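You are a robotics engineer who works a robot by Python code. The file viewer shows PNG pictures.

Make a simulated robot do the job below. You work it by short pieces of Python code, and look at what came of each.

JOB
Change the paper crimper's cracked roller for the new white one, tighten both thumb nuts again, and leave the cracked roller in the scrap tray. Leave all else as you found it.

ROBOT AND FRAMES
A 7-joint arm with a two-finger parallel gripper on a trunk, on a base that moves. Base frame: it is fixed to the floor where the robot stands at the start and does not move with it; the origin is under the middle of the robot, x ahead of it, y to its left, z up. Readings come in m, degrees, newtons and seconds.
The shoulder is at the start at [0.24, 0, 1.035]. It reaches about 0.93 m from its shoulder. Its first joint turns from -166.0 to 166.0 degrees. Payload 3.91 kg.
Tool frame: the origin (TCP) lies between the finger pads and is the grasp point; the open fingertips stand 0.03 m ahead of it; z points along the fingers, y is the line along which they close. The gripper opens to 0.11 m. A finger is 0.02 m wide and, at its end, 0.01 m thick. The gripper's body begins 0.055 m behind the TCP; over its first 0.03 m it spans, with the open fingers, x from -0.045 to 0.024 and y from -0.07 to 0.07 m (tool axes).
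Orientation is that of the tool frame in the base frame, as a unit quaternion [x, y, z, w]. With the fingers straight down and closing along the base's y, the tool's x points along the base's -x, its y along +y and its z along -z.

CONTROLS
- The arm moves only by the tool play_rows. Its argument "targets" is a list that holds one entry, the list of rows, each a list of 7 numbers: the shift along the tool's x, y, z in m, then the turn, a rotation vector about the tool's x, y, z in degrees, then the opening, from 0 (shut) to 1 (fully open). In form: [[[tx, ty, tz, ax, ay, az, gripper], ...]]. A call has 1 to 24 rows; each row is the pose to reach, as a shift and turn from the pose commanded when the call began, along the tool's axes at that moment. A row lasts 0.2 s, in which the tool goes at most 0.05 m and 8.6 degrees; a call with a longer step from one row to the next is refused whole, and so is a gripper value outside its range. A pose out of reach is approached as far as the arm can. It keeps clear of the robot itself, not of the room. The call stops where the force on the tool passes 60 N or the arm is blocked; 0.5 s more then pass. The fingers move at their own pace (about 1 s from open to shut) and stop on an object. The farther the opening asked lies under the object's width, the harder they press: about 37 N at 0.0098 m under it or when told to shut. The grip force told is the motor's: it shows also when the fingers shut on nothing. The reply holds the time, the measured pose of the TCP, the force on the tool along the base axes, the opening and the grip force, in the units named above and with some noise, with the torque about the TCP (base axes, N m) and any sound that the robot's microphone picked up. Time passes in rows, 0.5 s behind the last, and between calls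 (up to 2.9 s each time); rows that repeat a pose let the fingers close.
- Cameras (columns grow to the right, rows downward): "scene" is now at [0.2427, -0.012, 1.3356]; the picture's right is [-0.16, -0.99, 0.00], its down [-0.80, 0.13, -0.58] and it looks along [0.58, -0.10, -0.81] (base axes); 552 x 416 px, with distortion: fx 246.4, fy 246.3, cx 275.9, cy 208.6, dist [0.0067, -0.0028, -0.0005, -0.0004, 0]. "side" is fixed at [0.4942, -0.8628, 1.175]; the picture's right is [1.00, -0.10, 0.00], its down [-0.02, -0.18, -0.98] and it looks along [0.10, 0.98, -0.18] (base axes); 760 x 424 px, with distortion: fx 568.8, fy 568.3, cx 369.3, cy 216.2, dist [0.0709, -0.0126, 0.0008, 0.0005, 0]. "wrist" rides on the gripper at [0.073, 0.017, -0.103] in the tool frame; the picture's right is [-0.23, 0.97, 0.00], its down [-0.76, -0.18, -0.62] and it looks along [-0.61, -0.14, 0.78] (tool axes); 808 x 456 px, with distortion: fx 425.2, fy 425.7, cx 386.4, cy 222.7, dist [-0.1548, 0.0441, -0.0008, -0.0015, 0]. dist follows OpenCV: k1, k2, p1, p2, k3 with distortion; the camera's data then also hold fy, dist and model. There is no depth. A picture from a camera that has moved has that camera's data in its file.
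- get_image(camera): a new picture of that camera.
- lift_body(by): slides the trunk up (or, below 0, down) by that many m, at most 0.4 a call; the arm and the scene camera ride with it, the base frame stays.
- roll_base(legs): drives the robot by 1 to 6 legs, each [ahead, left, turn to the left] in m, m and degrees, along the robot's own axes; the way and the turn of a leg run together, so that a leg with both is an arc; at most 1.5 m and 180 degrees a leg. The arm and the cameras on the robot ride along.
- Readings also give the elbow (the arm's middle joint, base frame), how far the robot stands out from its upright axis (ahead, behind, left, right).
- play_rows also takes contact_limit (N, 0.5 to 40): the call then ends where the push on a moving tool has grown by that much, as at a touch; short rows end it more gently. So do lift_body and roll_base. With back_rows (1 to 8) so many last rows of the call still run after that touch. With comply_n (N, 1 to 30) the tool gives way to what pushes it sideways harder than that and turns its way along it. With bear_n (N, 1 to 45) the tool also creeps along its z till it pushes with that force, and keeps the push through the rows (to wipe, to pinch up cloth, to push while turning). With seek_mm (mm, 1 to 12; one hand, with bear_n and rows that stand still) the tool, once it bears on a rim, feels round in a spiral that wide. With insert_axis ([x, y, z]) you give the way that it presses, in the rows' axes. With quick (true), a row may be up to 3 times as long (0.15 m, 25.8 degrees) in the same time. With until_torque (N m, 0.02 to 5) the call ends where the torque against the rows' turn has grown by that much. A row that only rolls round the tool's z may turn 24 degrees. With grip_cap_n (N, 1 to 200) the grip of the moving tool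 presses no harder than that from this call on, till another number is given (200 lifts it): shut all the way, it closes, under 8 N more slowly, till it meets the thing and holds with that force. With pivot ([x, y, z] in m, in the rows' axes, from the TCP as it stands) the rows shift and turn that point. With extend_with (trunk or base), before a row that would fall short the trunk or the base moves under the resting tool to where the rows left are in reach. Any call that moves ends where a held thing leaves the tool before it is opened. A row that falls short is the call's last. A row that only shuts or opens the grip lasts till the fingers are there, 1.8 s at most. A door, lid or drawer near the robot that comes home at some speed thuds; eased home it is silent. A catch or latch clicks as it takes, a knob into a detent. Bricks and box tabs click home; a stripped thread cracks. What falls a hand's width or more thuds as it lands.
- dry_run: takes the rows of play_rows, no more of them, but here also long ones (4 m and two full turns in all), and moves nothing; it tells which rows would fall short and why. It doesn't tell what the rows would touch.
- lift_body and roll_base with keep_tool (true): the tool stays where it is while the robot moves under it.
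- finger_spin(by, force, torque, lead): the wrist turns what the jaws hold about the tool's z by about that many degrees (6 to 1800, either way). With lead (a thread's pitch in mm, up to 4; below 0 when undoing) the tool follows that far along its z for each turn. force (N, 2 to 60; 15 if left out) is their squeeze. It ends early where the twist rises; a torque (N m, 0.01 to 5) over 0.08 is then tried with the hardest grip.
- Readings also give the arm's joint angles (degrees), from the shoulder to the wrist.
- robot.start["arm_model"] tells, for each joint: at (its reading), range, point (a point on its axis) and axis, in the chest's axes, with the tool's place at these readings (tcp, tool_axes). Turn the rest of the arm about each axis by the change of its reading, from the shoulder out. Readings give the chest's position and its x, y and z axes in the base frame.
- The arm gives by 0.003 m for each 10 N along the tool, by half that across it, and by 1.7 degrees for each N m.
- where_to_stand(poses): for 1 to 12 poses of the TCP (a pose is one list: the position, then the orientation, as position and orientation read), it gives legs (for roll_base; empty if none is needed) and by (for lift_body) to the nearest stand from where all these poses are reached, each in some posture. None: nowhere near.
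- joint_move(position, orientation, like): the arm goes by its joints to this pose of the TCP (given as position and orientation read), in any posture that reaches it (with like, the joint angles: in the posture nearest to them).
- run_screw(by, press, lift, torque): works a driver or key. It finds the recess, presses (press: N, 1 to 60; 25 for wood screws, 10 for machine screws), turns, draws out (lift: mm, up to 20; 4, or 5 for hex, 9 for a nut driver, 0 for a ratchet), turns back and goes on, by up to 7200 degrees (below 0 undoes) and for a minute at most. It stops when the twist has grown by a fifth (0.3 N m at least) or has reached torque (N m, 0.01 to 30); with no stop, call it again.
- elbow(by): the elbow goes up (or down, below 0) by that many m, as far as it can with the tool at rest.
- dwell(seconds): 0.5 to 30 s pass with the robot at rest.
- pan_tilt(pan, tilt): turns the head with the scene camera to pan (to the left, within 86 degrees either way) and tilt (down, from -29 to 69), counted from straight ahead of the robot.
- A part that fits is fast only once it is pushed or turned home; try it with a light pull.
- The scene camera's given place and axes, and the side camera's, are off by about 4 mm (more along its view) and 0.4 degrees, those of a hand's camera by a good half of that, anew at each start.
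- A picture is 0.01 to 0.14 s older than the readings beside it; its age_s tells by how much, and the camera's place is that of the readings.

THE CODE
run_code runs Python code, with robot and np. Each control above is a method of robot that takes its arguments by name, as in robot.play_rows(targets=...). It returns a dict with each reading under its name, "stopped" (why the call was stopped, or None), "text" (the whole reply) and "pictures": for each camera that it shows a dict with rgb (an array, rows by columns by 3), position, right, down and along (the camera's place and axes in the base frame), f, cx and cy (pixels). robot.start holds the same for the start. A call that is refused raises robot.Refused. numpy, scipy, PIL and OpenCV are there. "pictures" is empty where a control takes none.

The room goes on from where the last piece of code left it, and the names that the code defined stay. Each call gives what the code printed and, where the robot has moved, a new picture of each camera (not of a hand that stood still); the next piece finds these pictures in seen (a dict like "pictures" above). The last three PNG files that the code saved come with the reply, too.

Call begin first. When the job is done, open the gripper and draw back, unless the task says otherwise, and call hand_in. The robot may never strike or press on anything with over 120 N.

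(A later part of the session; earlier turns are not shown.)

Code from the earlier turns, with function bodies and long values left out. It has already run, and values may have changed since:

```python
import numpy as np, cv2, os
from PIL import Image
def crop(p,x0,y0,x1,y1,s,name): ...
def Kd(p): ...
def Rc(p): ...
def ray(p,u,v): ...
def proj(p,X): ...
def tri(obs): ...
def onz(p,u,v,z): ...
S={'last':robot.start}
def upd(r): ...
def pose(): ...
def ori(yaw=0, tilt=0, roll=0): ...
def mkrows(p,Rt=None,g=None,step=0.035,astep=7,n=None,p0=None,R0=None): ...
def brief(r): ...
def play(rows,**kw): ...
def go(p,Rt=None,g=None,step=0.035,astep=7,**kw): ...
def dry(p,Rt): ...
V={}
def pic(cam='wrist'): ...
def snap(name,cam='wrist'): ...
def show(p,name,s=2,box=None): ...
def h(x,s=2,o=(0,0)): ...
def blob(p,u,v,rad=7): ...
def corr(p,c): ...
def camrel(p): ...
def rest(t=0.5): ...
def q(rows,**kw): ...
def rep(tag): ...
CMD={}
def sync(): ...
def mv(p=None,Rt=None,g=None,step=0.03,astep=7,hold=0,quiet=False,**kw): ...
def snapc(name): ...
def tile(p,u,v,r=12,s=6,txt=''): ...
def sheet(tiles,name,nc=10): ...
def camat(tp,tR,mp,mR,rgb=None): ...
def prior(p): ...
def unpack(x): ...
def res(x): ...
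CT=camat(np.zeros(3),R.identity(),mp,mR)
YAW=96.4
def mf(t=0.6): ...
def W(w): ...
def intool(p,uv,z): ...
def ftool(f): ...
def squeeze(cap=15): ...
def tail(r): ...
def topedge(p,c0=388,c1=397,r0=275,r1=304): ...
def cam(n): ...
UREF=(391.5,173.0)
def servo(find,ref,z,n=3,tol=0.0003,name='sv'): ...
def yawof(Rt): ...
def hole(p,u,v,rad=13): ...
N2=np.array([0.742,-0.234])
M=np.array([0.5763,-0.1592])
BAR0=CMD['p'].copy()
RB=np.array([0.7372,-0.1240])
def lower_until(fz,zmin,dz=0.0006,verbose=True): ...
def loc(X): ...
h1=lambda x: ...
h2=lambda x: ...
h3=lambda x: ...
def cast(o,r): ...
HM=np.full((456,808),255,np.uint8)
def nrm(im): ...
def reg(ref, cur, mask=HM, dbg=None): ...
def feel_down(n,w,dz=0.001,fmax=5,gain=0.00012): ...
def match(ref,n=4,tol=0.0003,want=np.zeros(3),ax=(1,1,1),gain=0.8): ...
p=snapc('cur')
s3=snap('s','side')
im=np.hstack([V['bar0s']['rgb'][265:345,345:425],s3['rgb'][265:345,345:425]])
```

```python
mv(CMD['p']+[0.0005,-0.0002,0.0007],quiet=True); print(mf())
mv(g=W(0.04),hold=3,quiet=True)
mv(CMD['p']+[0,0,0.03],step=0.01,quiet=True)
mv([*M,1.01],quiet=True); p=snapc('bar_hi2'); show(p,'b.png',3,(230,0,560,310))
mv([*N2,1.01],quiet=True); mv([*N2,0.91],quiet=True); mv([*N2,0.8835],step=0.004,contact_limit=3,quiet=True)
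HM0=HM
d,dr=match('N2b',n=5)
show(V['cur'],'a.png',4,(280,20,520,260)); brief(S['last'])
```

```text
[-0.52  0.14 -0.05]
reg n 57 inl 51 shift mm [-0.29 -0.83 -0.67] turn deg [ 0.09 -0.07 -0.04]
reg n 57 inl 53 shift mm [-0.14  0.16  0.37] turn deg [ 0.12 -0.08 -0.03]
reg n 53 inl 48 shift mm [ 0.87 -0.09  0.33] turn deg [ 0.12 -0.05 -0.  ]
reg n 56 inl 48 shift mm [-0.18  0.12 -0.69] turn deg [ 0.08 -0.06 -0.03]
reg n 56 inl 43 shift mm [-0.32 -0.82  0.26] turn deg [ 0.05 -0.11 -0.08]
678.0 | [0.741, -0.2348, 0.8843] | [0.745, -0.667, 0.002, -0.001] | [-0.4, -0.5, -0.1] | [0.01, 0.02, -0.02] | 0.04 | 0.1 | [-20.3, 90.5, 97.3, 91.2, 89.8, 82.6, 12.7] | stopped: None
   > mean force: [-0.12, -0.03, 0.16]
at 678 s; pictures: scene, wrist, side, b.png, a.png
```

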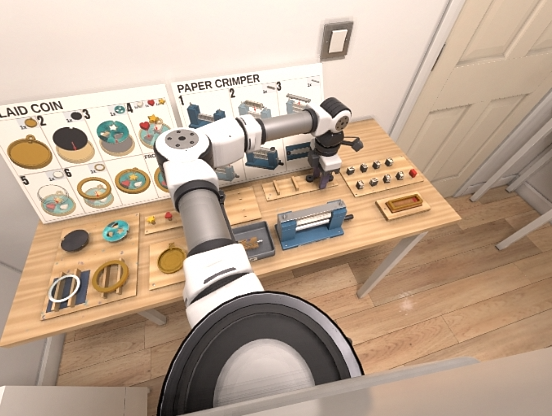

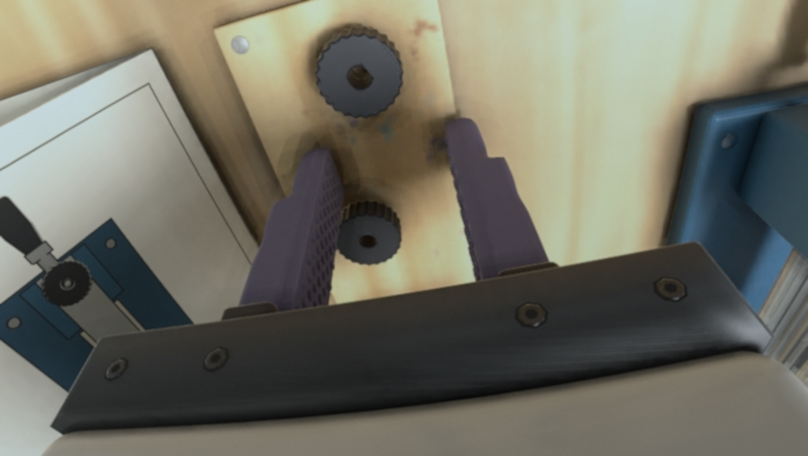

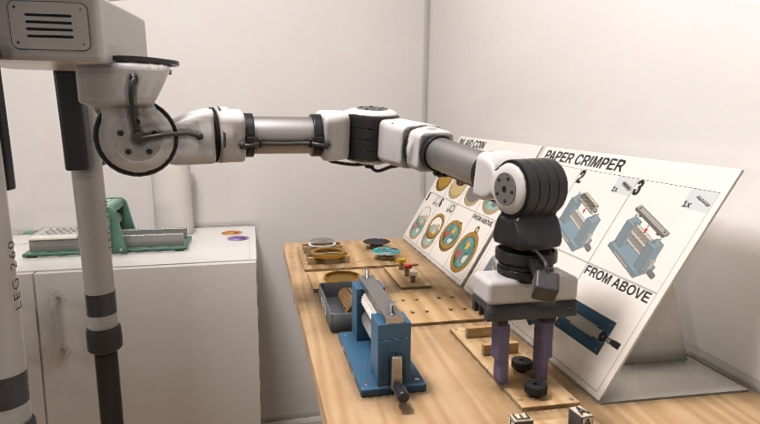

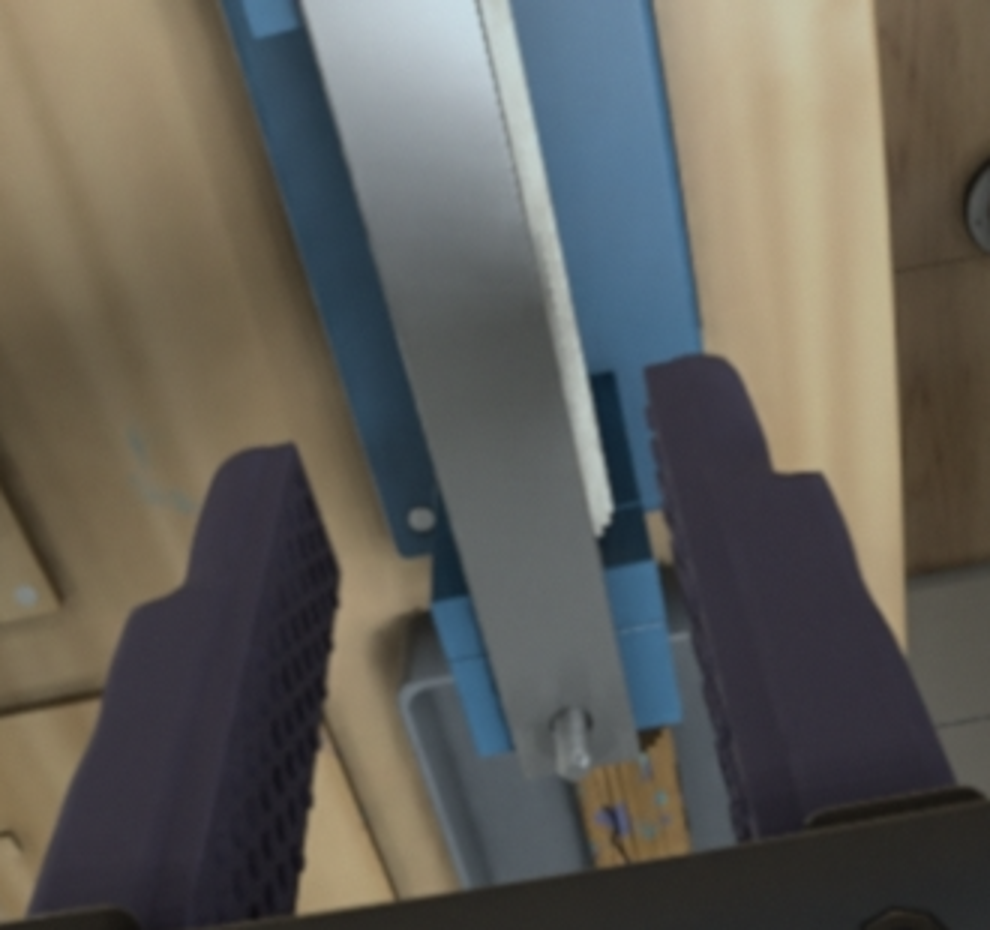

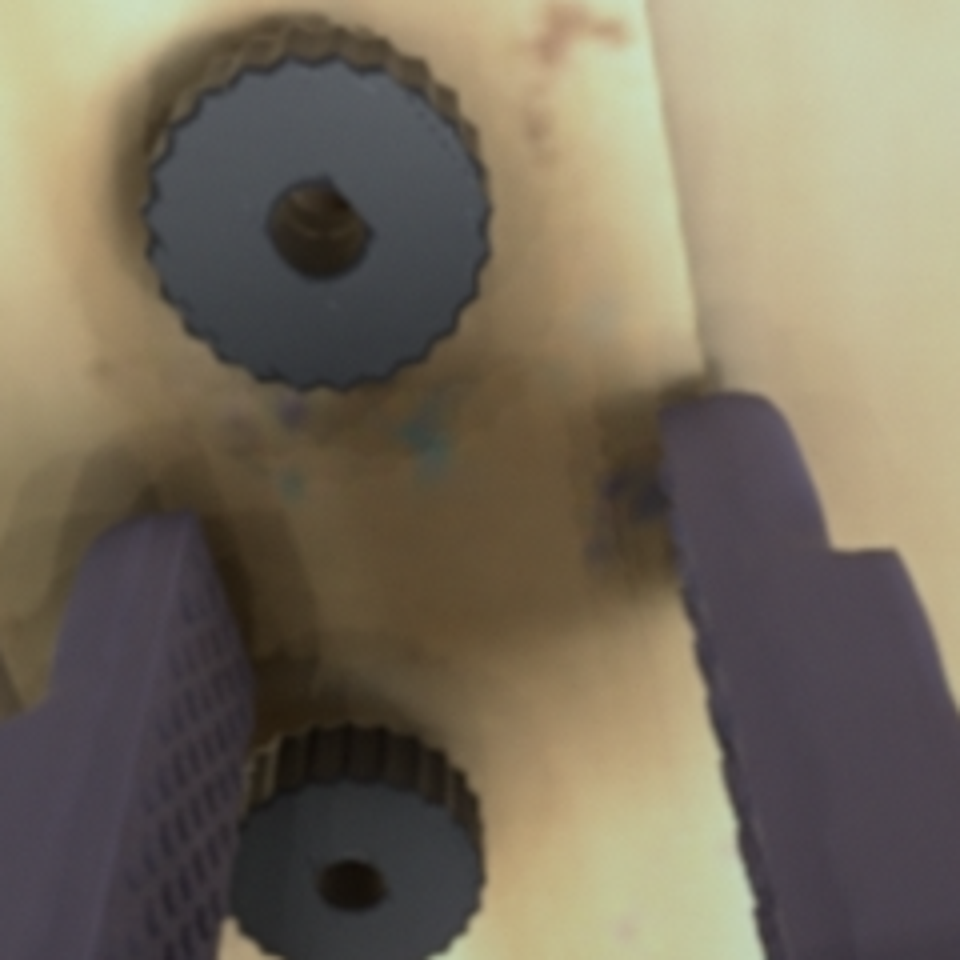

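```python
fs=sorted(os.listdir('pics'),key=lambda f:os.path.getmtime('pics/'+f)); print(len(fs),fs[-30:])
s3=snap('s','side'); show(s3,'b.png',6,(460,310,600,424))
show(V['N2b'],'a.png',3,(230,0,560,310))
print(S['last']['text'])
```

```text
636 ['062_wrist.json', '272_scene.png', '432_wrist.png', '251_wrist.json', '157_side.json', '001_scene.json', '167_wrist.json', '434_side.json', '463_side.json', '267_wrist.json', '680_scene.png', '099_wrist.json', '471_side.json', '093_wrist.png', '426_side.json', '000_side.png', '329_wrist.png', '462_wrist.json', '154_side.png', '368_wrist.json', '257_scene.json', '427_wrist.json', '182_side.png', '281_wrist.json', '370_wrist.json', '389_scene.png', '035_wrist.png', '300_side.png', '070_wrist.png', '263_wrist.json']
clock: 678.0
position: [0.741, -0.2348, 0.8843]
orientation: [0.745, -0.667, 0.002, -0.001]
force: [-0.4, -0.5, -0.1]
mean force: [-0.12, -0.03, 0.16]
wrist_torque: [0.01, 0.02, -0.02]
gripper_width: 0.04
grasp_force: 0.1
joint angles: [-20.3, 90.5, 97.3, 91.2, 89.8, 82.6, 12.7]
elbow: [0.591, 0.0913, 1.1346]
trunk travel left (down, up): [-0.648, 0.035]
robot x, y, heading: [0.0017, -0.001, 0.1]
stands out: [0.799, 0.34, 0.34, 0.34]
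chest position: [0.1406, -0.0009, 1.1354]
chest axes: [[1.0, 0.0, 0.0], [0.0, 1.0, 0.0], [0.0, 0.0, 1.0]]
head pan, tilt: [-9.4, 54.2]
at 678 s; pictures: b.png, a.png
```

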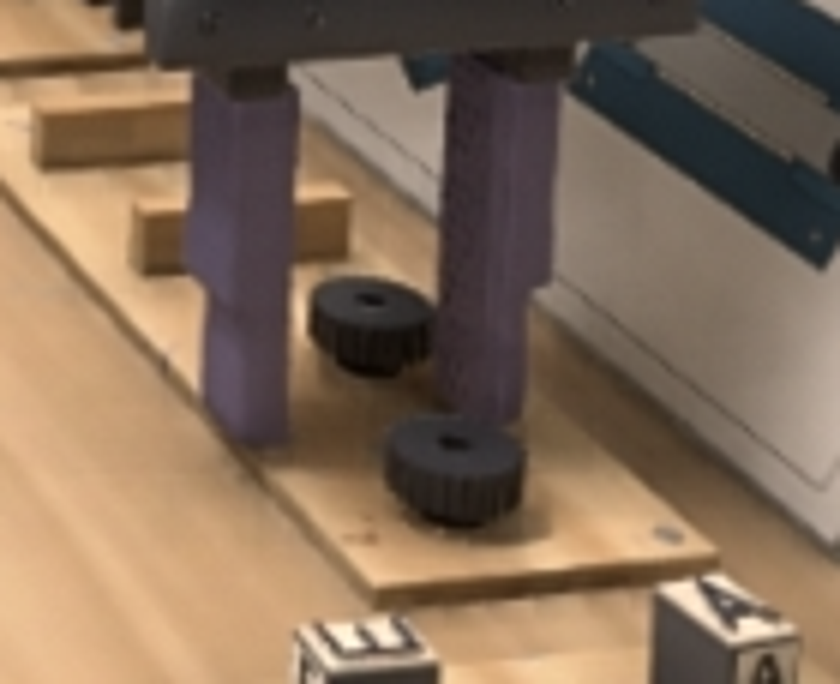

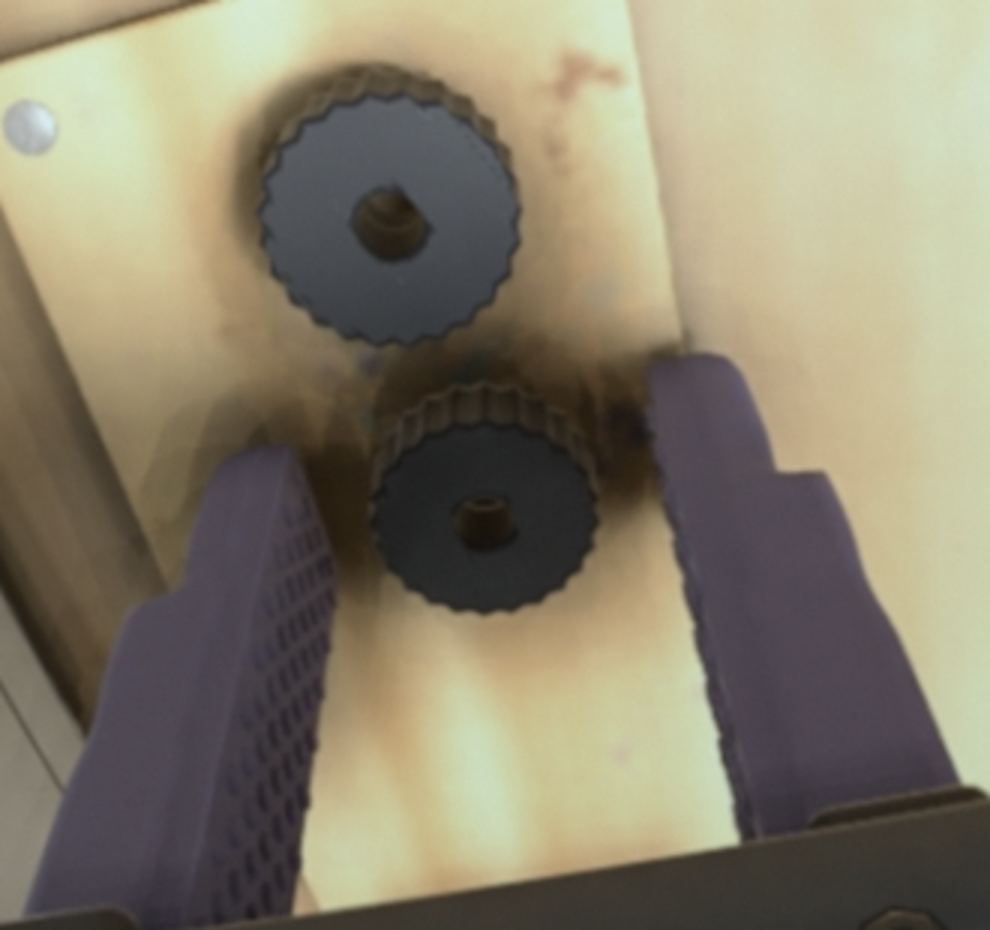

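```python
fs=sorted(f for f in os.listdir('pics') if f.endswith('.png')); print(fs[-16:])
ws=[f for f in fs if 'wrist' in f][-8:]
ims=[np.array(Image.open('pics/'+f).convert('RGB'))[0:300,250:550] for f in ws]
Image.fromarray(np.vstack([np.hstack(ims[:4]),np.hstack(ims[4:])])).save('a.png'); print(ws)
rest(1.0); p=snap('cur'); show(p,'b.png',5,(290,160,460,300)); show(snap('s','side'),'c.png',12,(490,335,570,410))
```

```text
['640_wrist.png', '678_wrist.png', '679_side.png', '680_scene.png', '680_side.png', '680_wrist.png', '687_wrist.png', '692_wrist.png', '695_wrist.png', '698_wrist.png', '701_wrist.png', '704_wrist.png', '705_scene.png', '705_side.png', '705_wrist.png', '706_side.png']
['680_wrist.png', '687_wrist.png', '692_wrist.png', '695_wrist.png', '698_wrist.png', '701_wrist.png', '704_wrist.png', '705_wrist.png']
at 679 s; pictures: scene, wrist, side, a.png, b.png, c.png
```

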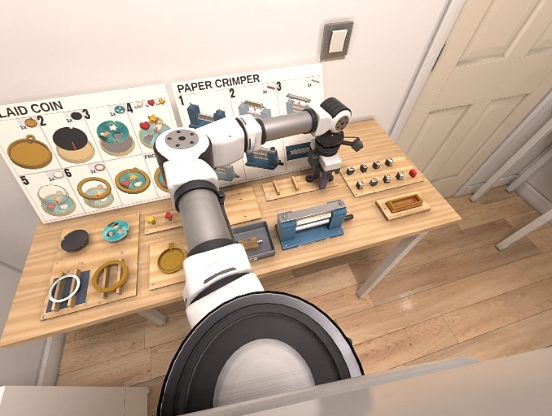

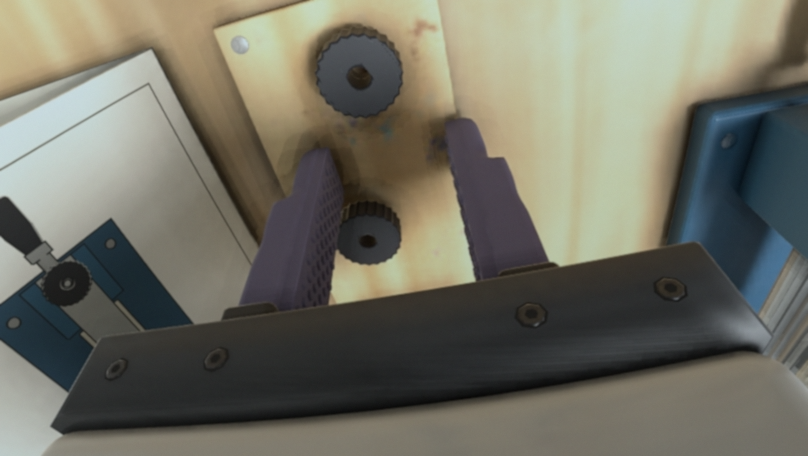

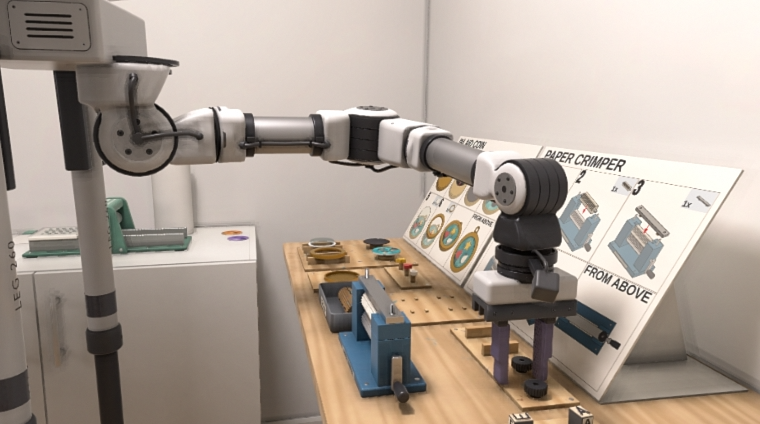

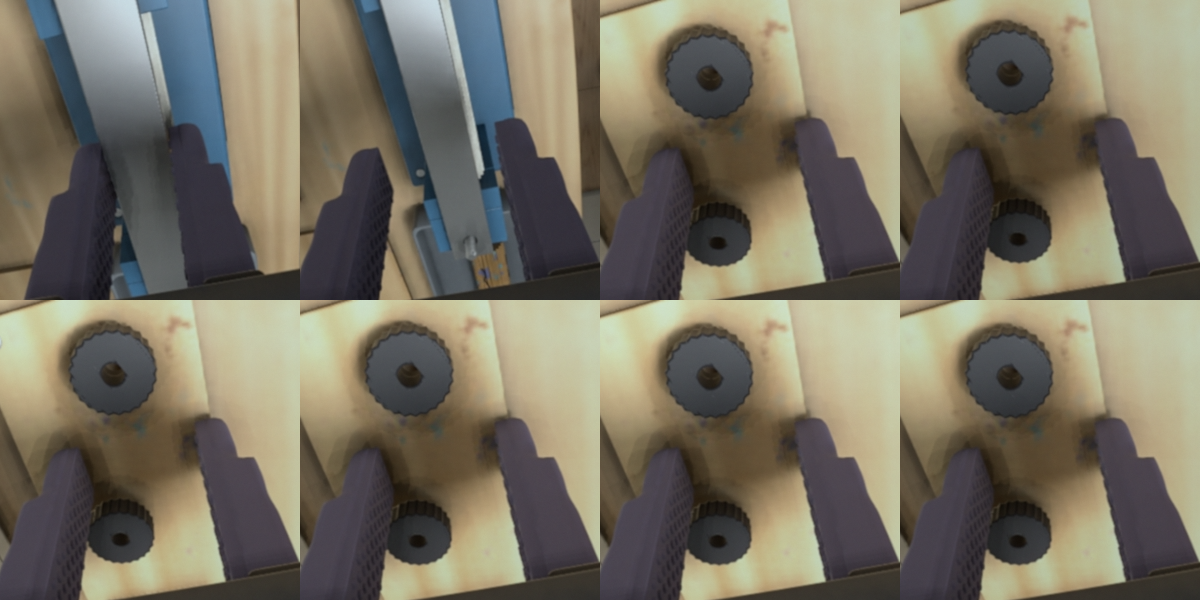

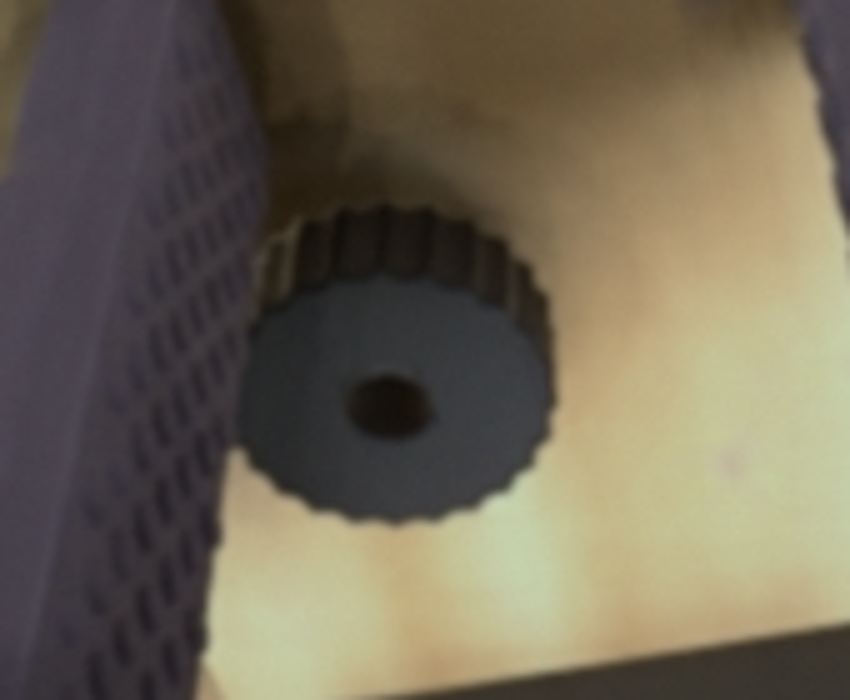

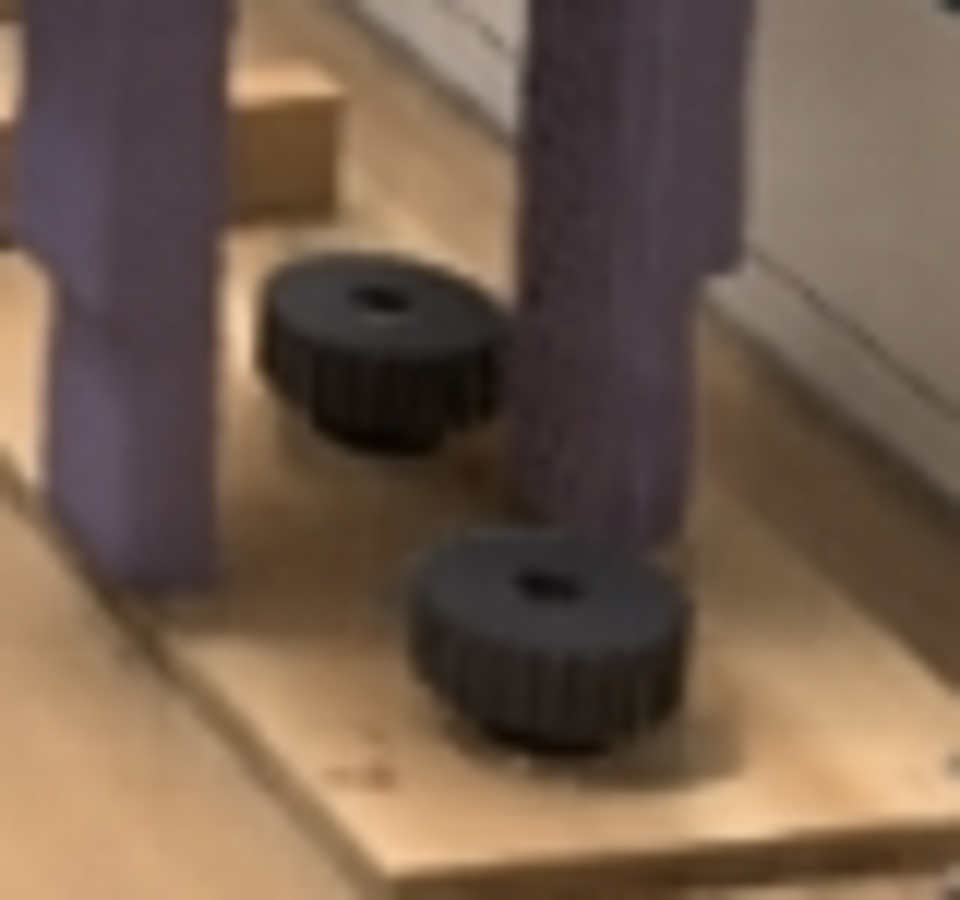

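```python
def nutc(p,u0,v0):
    # centre of the nut's dark bore
    g=cv2.GaussianBlur(p['rgb'].astype(np.float32),(0,0),0.8); b=g[...,2]
    ys,xs=np.mgrid[0:456,0:808]; u,v=u0,v0
    for it in range(4):
        rr=np.hypot(xs-u,(ys-v)*1.15); ring=np.median(b[(rr>14)&(rr<20)]); m=rr<14
        t=(ring+np.percentile(b[m],10))/2; w=((b<t)&m).astype(float); u,v=(w*xs).sum()/w.sum(),(w*ys).sum()/w.sum()
    return u,v
NREF=nutc(V['N2b'],391,174); print(NREF,nutc(V['N1b'],391,174))
u=nutc(V['cur'],367.6,241); d=intool(0,u,0.0205)-intool(0,NREF,0.0205); print(u,d)
tgt=CMD['p']+CMD['R'].apply(d); print(tgt)
mv(CMD['p']+[0,0,0.025],step=0.008,quiet=True)
mv(tgt+[0,0,0.025],step=0.015,quiet=True)
p=snapc('cur'); u=nutc(p,*proj(CT,[0,0,0.0455])); print(u,intool(0,u,0.0455)*1000); show(p,'a.png',3,(230,0,560,310))
```

```text
(np.float64(391.32936507936506), np.float64(175.12698412698413)) (np.float64(391.31799163179915), np.float64(175.73221757322176))
(np.float64(367.23809523809524), np.float64(240.98214285714286)) [-0.0268 -0.0156  0.    ]
[ 0.7543 -0.2051  0.8841]
(np.float64(390.3197969543147), np.float64(140.83248730964468)) [-1.2336 -0.0348 45.5   ]
at 682 s; pictures: scene, wrist, side, a.png
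```

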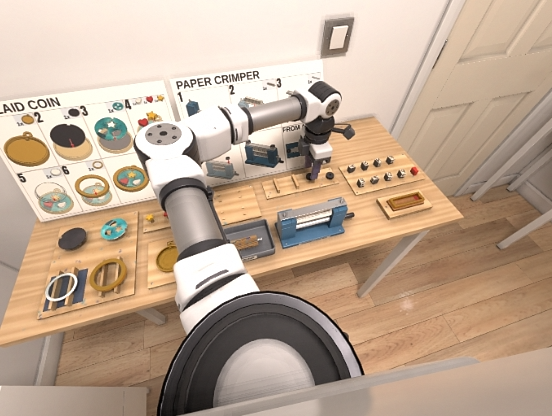

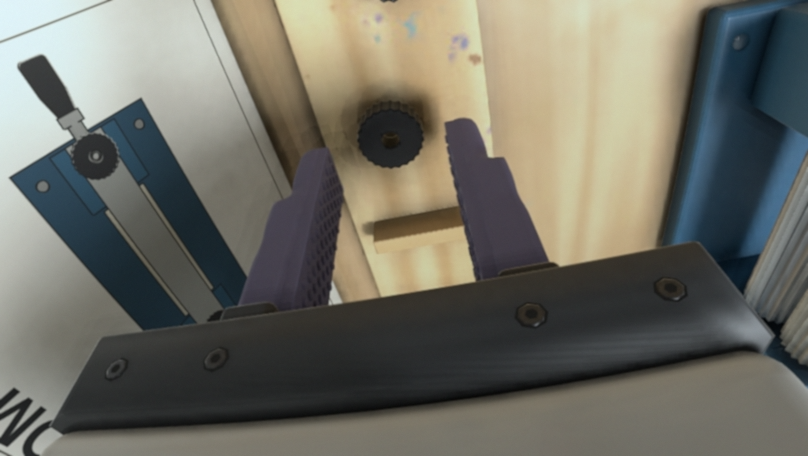

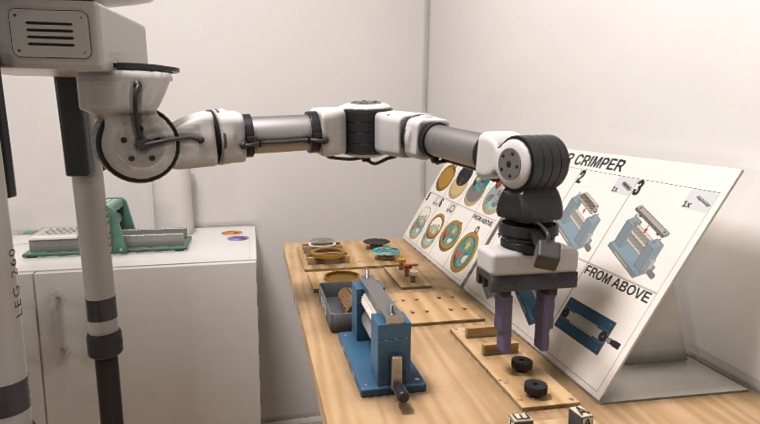

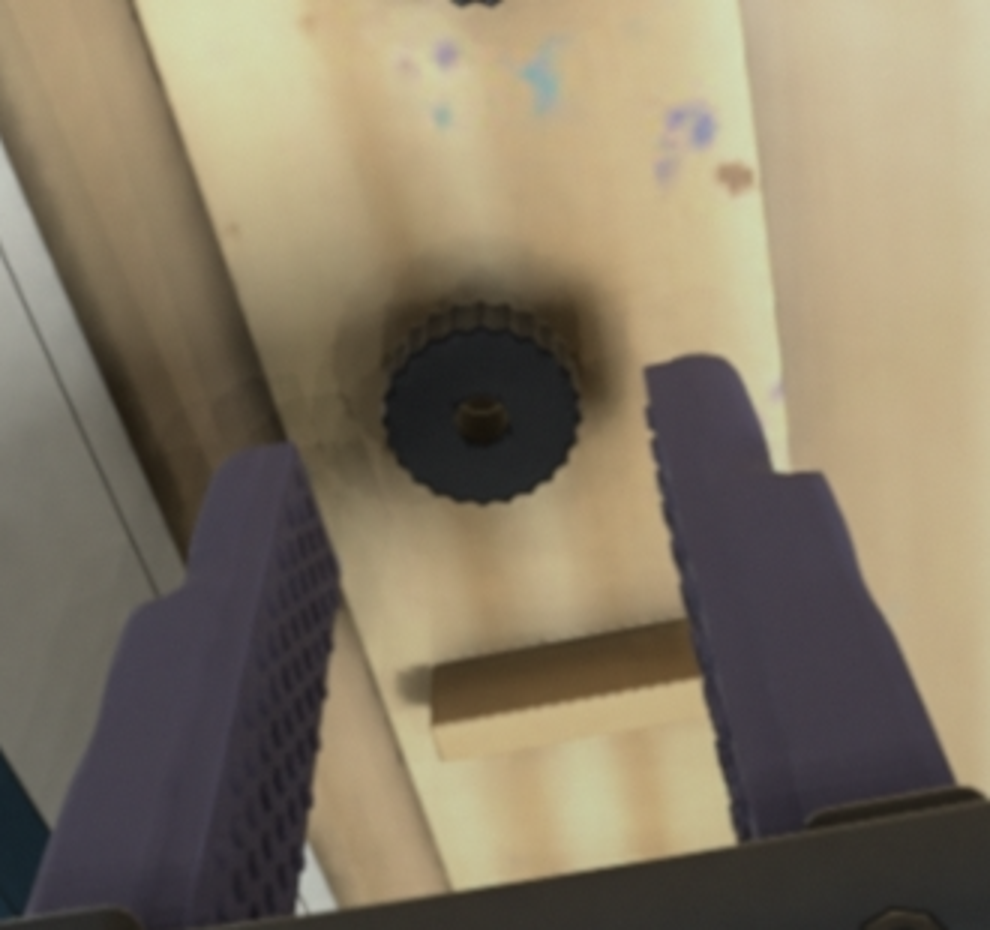

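```python
mv(tgt+CMD['R'].apply([-0.0005,0,0])+[0,0,-0.0003],step=0.004,contact_limit=3,quiet=True)
p=servo(lambda p:nutc(p,*NREF),NREF,0.0205,n=6,tol=0.00035,name='cur')
p=snapc('cur'); print(nutc(p,*NREF))
im=np.hstack([V['N2b']['rgb'][110:230,320:460],p['rgb'][110:230,320:460]]); Image.fromarray(im).resize((1400,600),Image.BICUBIC).save('a.png')
show(snap('s','side'),'c.png',10,(480,325,570,410))
```

```text
px [389.9 171.5] off mm [ 1.51 -0.15  0.  ] [0.7527, -0.2046, 0.8843]
px [389.7 177.9] off mm [-0.97 -0.78  0.  ] [0.7528, -0.2072, 0.8827]
px [392.8 175.3] off mm [-0.16  0.47  0.  ] [0.7529, -0.2054, 0.8838]
px [392.9 172.9] off mm [0.75 0.73 0.  ] [0.7537, -0.2044, 0.8837]
px [389.9 175.2] off mm [ 0.07 -0.47  0.  ] [0.7523, -0.2056, 0.8844]
px [392.9 175.6] off mm [-0.3   0.49  0.  ] [0.7541, -0.2053, 0.8845]
(np.float64(389.88235294117646), np.float64(175.17226890756302))
at 690 s; pictures: scene, wrist, side, a.png, c.png
```

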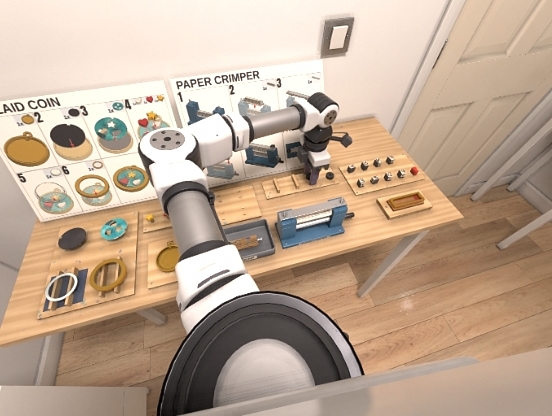

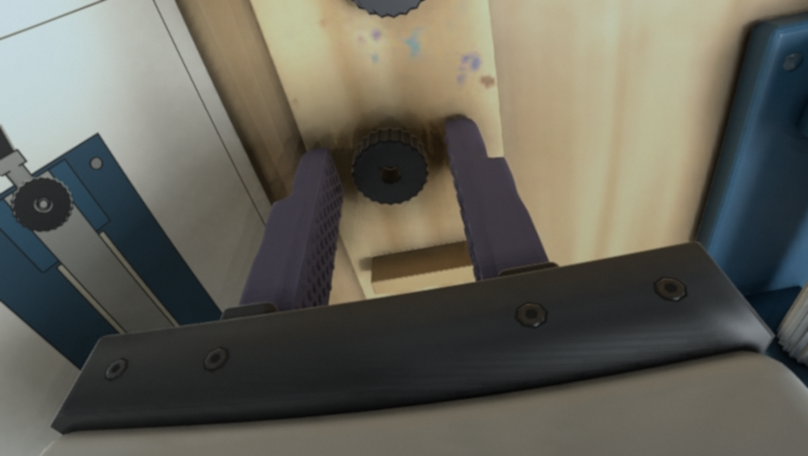

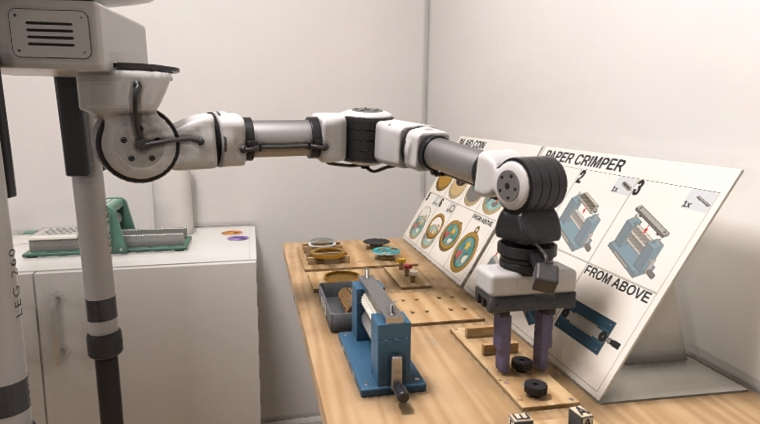

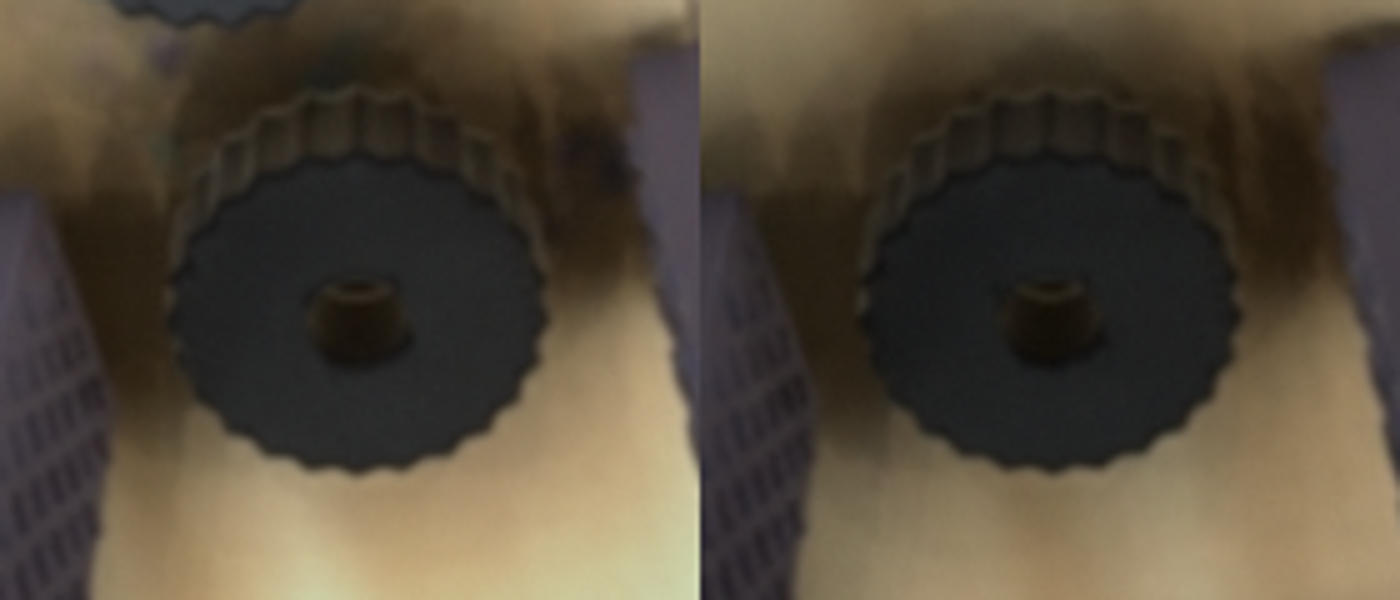

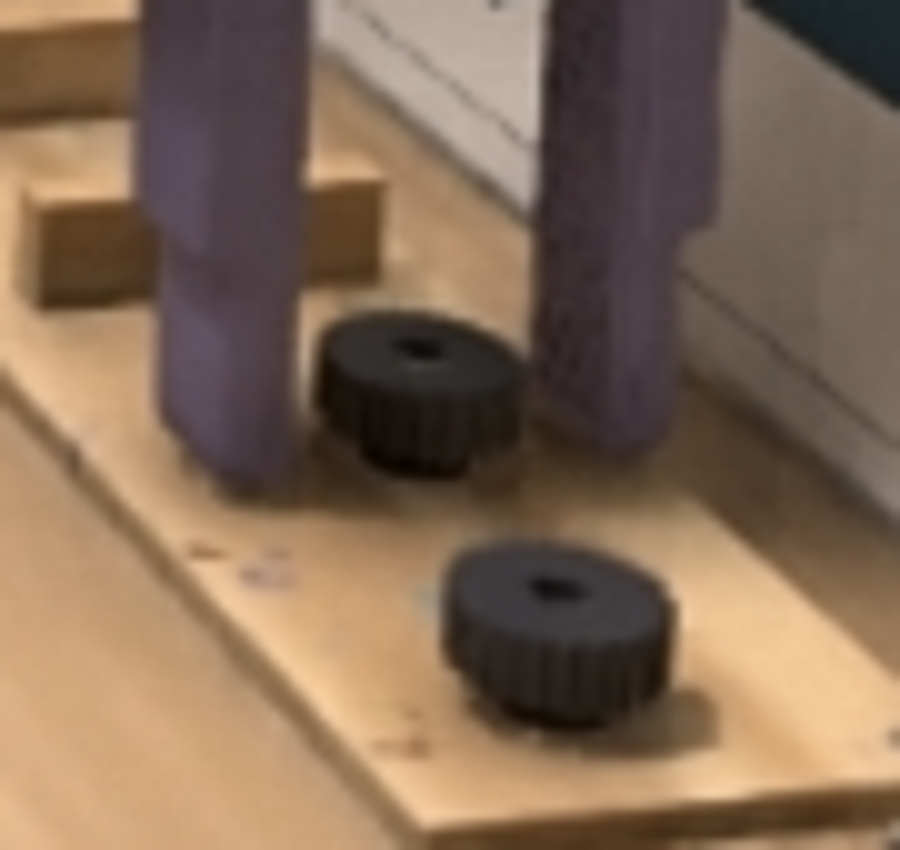

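```python
f=squeeze(15); p=snapc('cur'); print(nutc(p,*NREF))
mv(g=0.0,quiet=True,grip_cap_n=20)
mv(CMD['p']+[0,0,0.03],step=0.01,quiet=True); mv([*CMD['p'][:2],1.012],quiet=True)
mv([0.5685,-0.0853,1.012],step=0.025,quiet=True)
mv([0.5685,-0.0853,0.993],step=0.005,contact_limit=3,quiet=True)
ideal=intool(0,UREF,0.0205); print(ideal)
errB0=intool(0,(386.6,146.3),0.039)-ideal; errB0[2]=0; wantB=ori(YAW).apply(errB0); print(wantB)
d,dr=match('B0',n=5,want=wantB,ax=(1,1,0),tol=0.0005,gain=0.6)
p=V['cur']; print(nutc(p,*NREF)); show(p,'a.png',4,(280,20,520,260)); show(snap('s','side'),'c.png',12,(335,235,400,310))
```

```text
width 0.0242 grip 13.2 F tool [-0.02  0.17  0.25] F base [-0.17  0.   -0.25] T [0.01, 0.0, 0.03] [0.7525, -0.2054, 0.8832]
(np.float64(391.4063926940639), np.float64(175.42465753424656))
[-0.0004  0.0004  0.0205]
[ 0.0016 -0.0004  0.    ]
reg n 174 inl 132 shift mm [-0.27 -0.05  0.48] turn deg [ 0.09 -0.05  0.31]
reg n 172 inl 127 shift mm [ 1.77 -0.29  0.46] turn deg [ 0.08 -0.05  0.31]
(np.float64(391.19831223628694), np.float64(175.1054852320675))
at 702 s; pictures: scene, wrist, side, a.png, c.png
```

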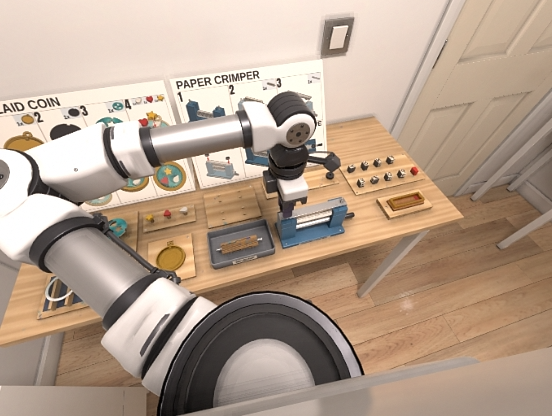

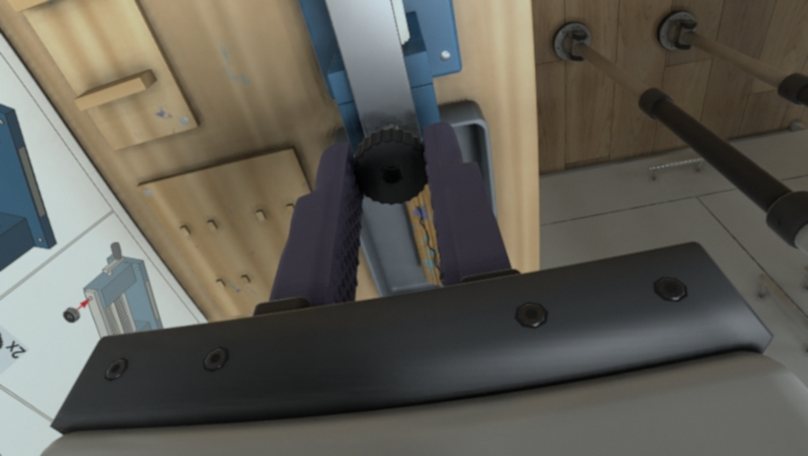

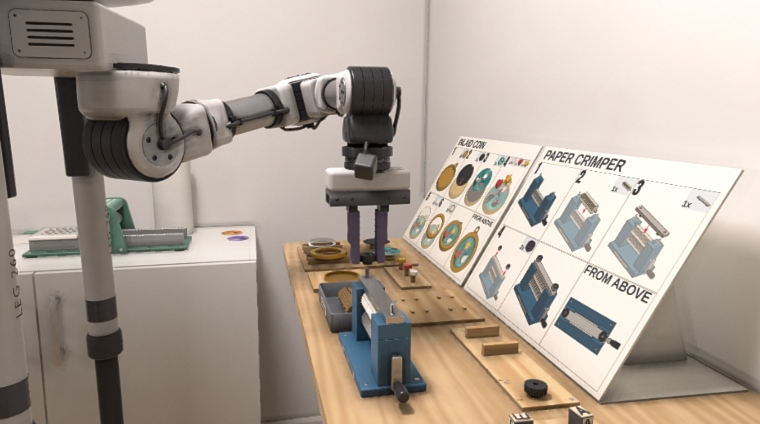

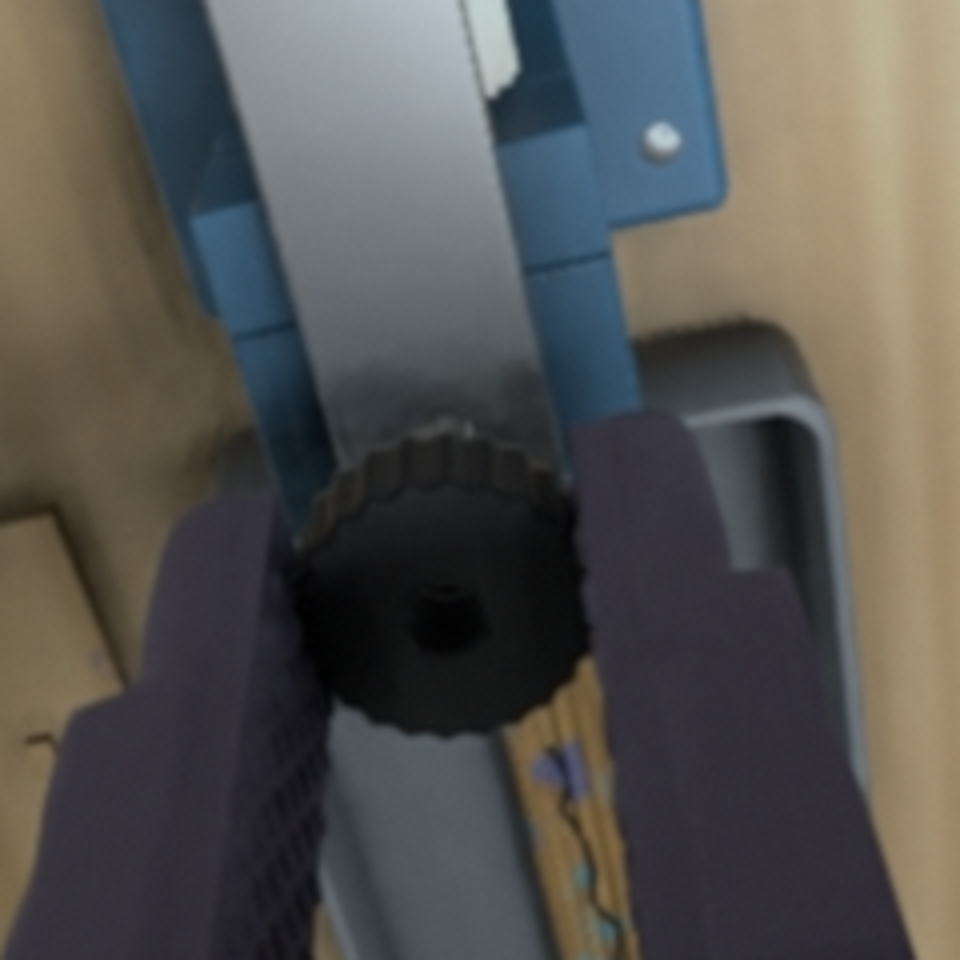

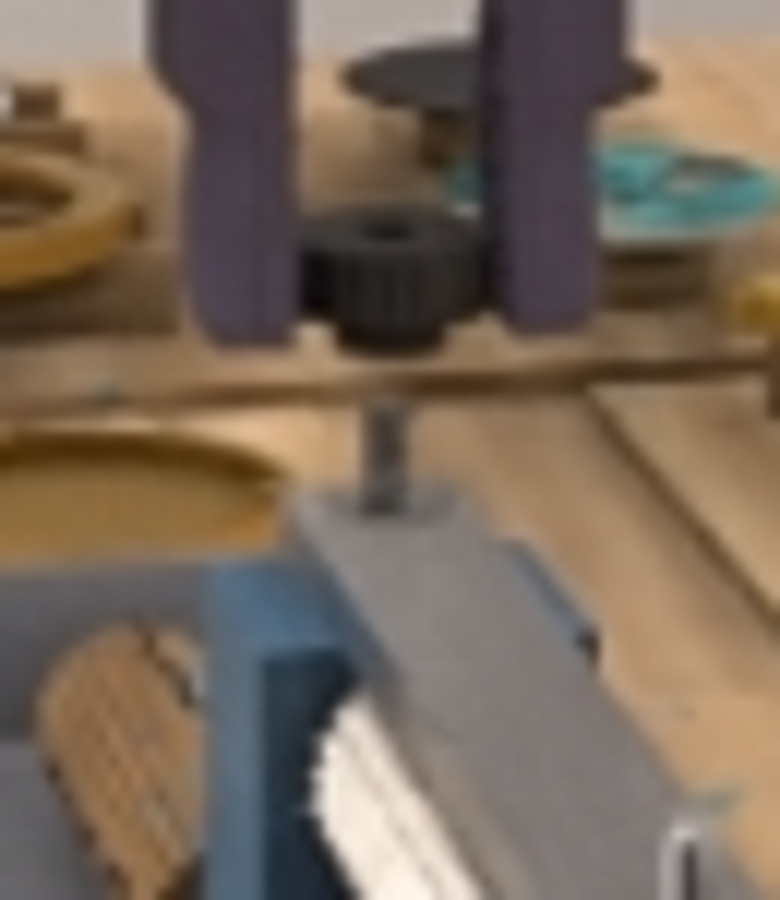

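```python
feel_down(19,0.1,fmax=2.5)
p=snapc('cur'); print(nutc(p,*NREF)); reg(V['B4'],p); show(p,'a.png',4,(280,20,520,260)); show(snap('s','side'),'c.png',12,(335,235,400,310))
```

```text
0.992 [-0.12  0.23 -0.25] [-0.01, 0.02, -0.01] [0.5678, -0.0863, 0.9937]
0.991 [-0.23  0.21 -0.25] [0.0, 0.02, 0.01] [0.5685, -0.0856, 0.9906]
0.99 [ 0.15 -0.06 -0.36] [0.0, 0.03, -0.05] [0.5704, -0.087, 0.9909]
0.989 [ 0.13 -0.3   0.33] [-0.02, -0.05, 0.02] [0.57, -0.0863, 0.9892]
0.988 [ 0.02 -0.01 -0.3 ] [-0.02, -0.01, 0.0] [0.5692, -0.085, 0.9904]
0.987 [0.23 0.2  0.13] [0.01, 0.01, 0.01] [0.5682, -0.0855, 0.989]
0.986 [-0.05 -0.18 -0.27] [-0.03, -0.01, 0.02] [0.5685, -0.0847, 0.9887]
0.985 [-0.21  0.33 -0.18] [0.0, -0.02, 0.01] [0.5699, -0.0846, 0.9868]
0.984 [-0.39  1.17  1.36] [0.03, 0.04, -0.02] [0.5684, -0.0859, 0.9855]
0.983 [-0.17  1.12  0.18] [0.02, -0.03, 0.0] [0.5689, -0.0848, 0.9835]
0.982 [-2.03  1.43  0.09] [0.03, 0.07, 0.01] [0.5693, -0.0846, 0.9835]
0.981 [-1.04  0.26  0.15] [-0.02, 0.03, -0.02] [0.5686, -0.0847, 0.981]
0.98 [-0.13 -0.16  0.13] [0.0, -0.01, 0.02] [0.5682, -0.0853, 0.9805]
0.979 [-0.87 -1.14  0.43] [-0.07, 0.0, -0.01] [0.5671, -0.0848, 0.9798]
0.978 [-1.02 -0.26 -0.28] [0.04, -0.03, 0.0] [0.5679, -0.084, 0.9786]
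0.977 [-1.07  2.64  0.5 ] [0.06, 0.03, 0.04] [0.5677, -0.0848, 0.9767]
0.976 [-2.45  3.75  2.7 ] [0.11, 0.04, 0.01] [0.5677, -0.0848, 0.9767]
(np.float64(391.1039603960396), np.float64(175.41584158415841))
reg n 146 inl 109 shift mm [ 0.3  -0.67  4.93] turn deg [ 0.18 -0.06  0.  ]
at 730 s; pictures: scene, wrist, side, a.png, c.png
```

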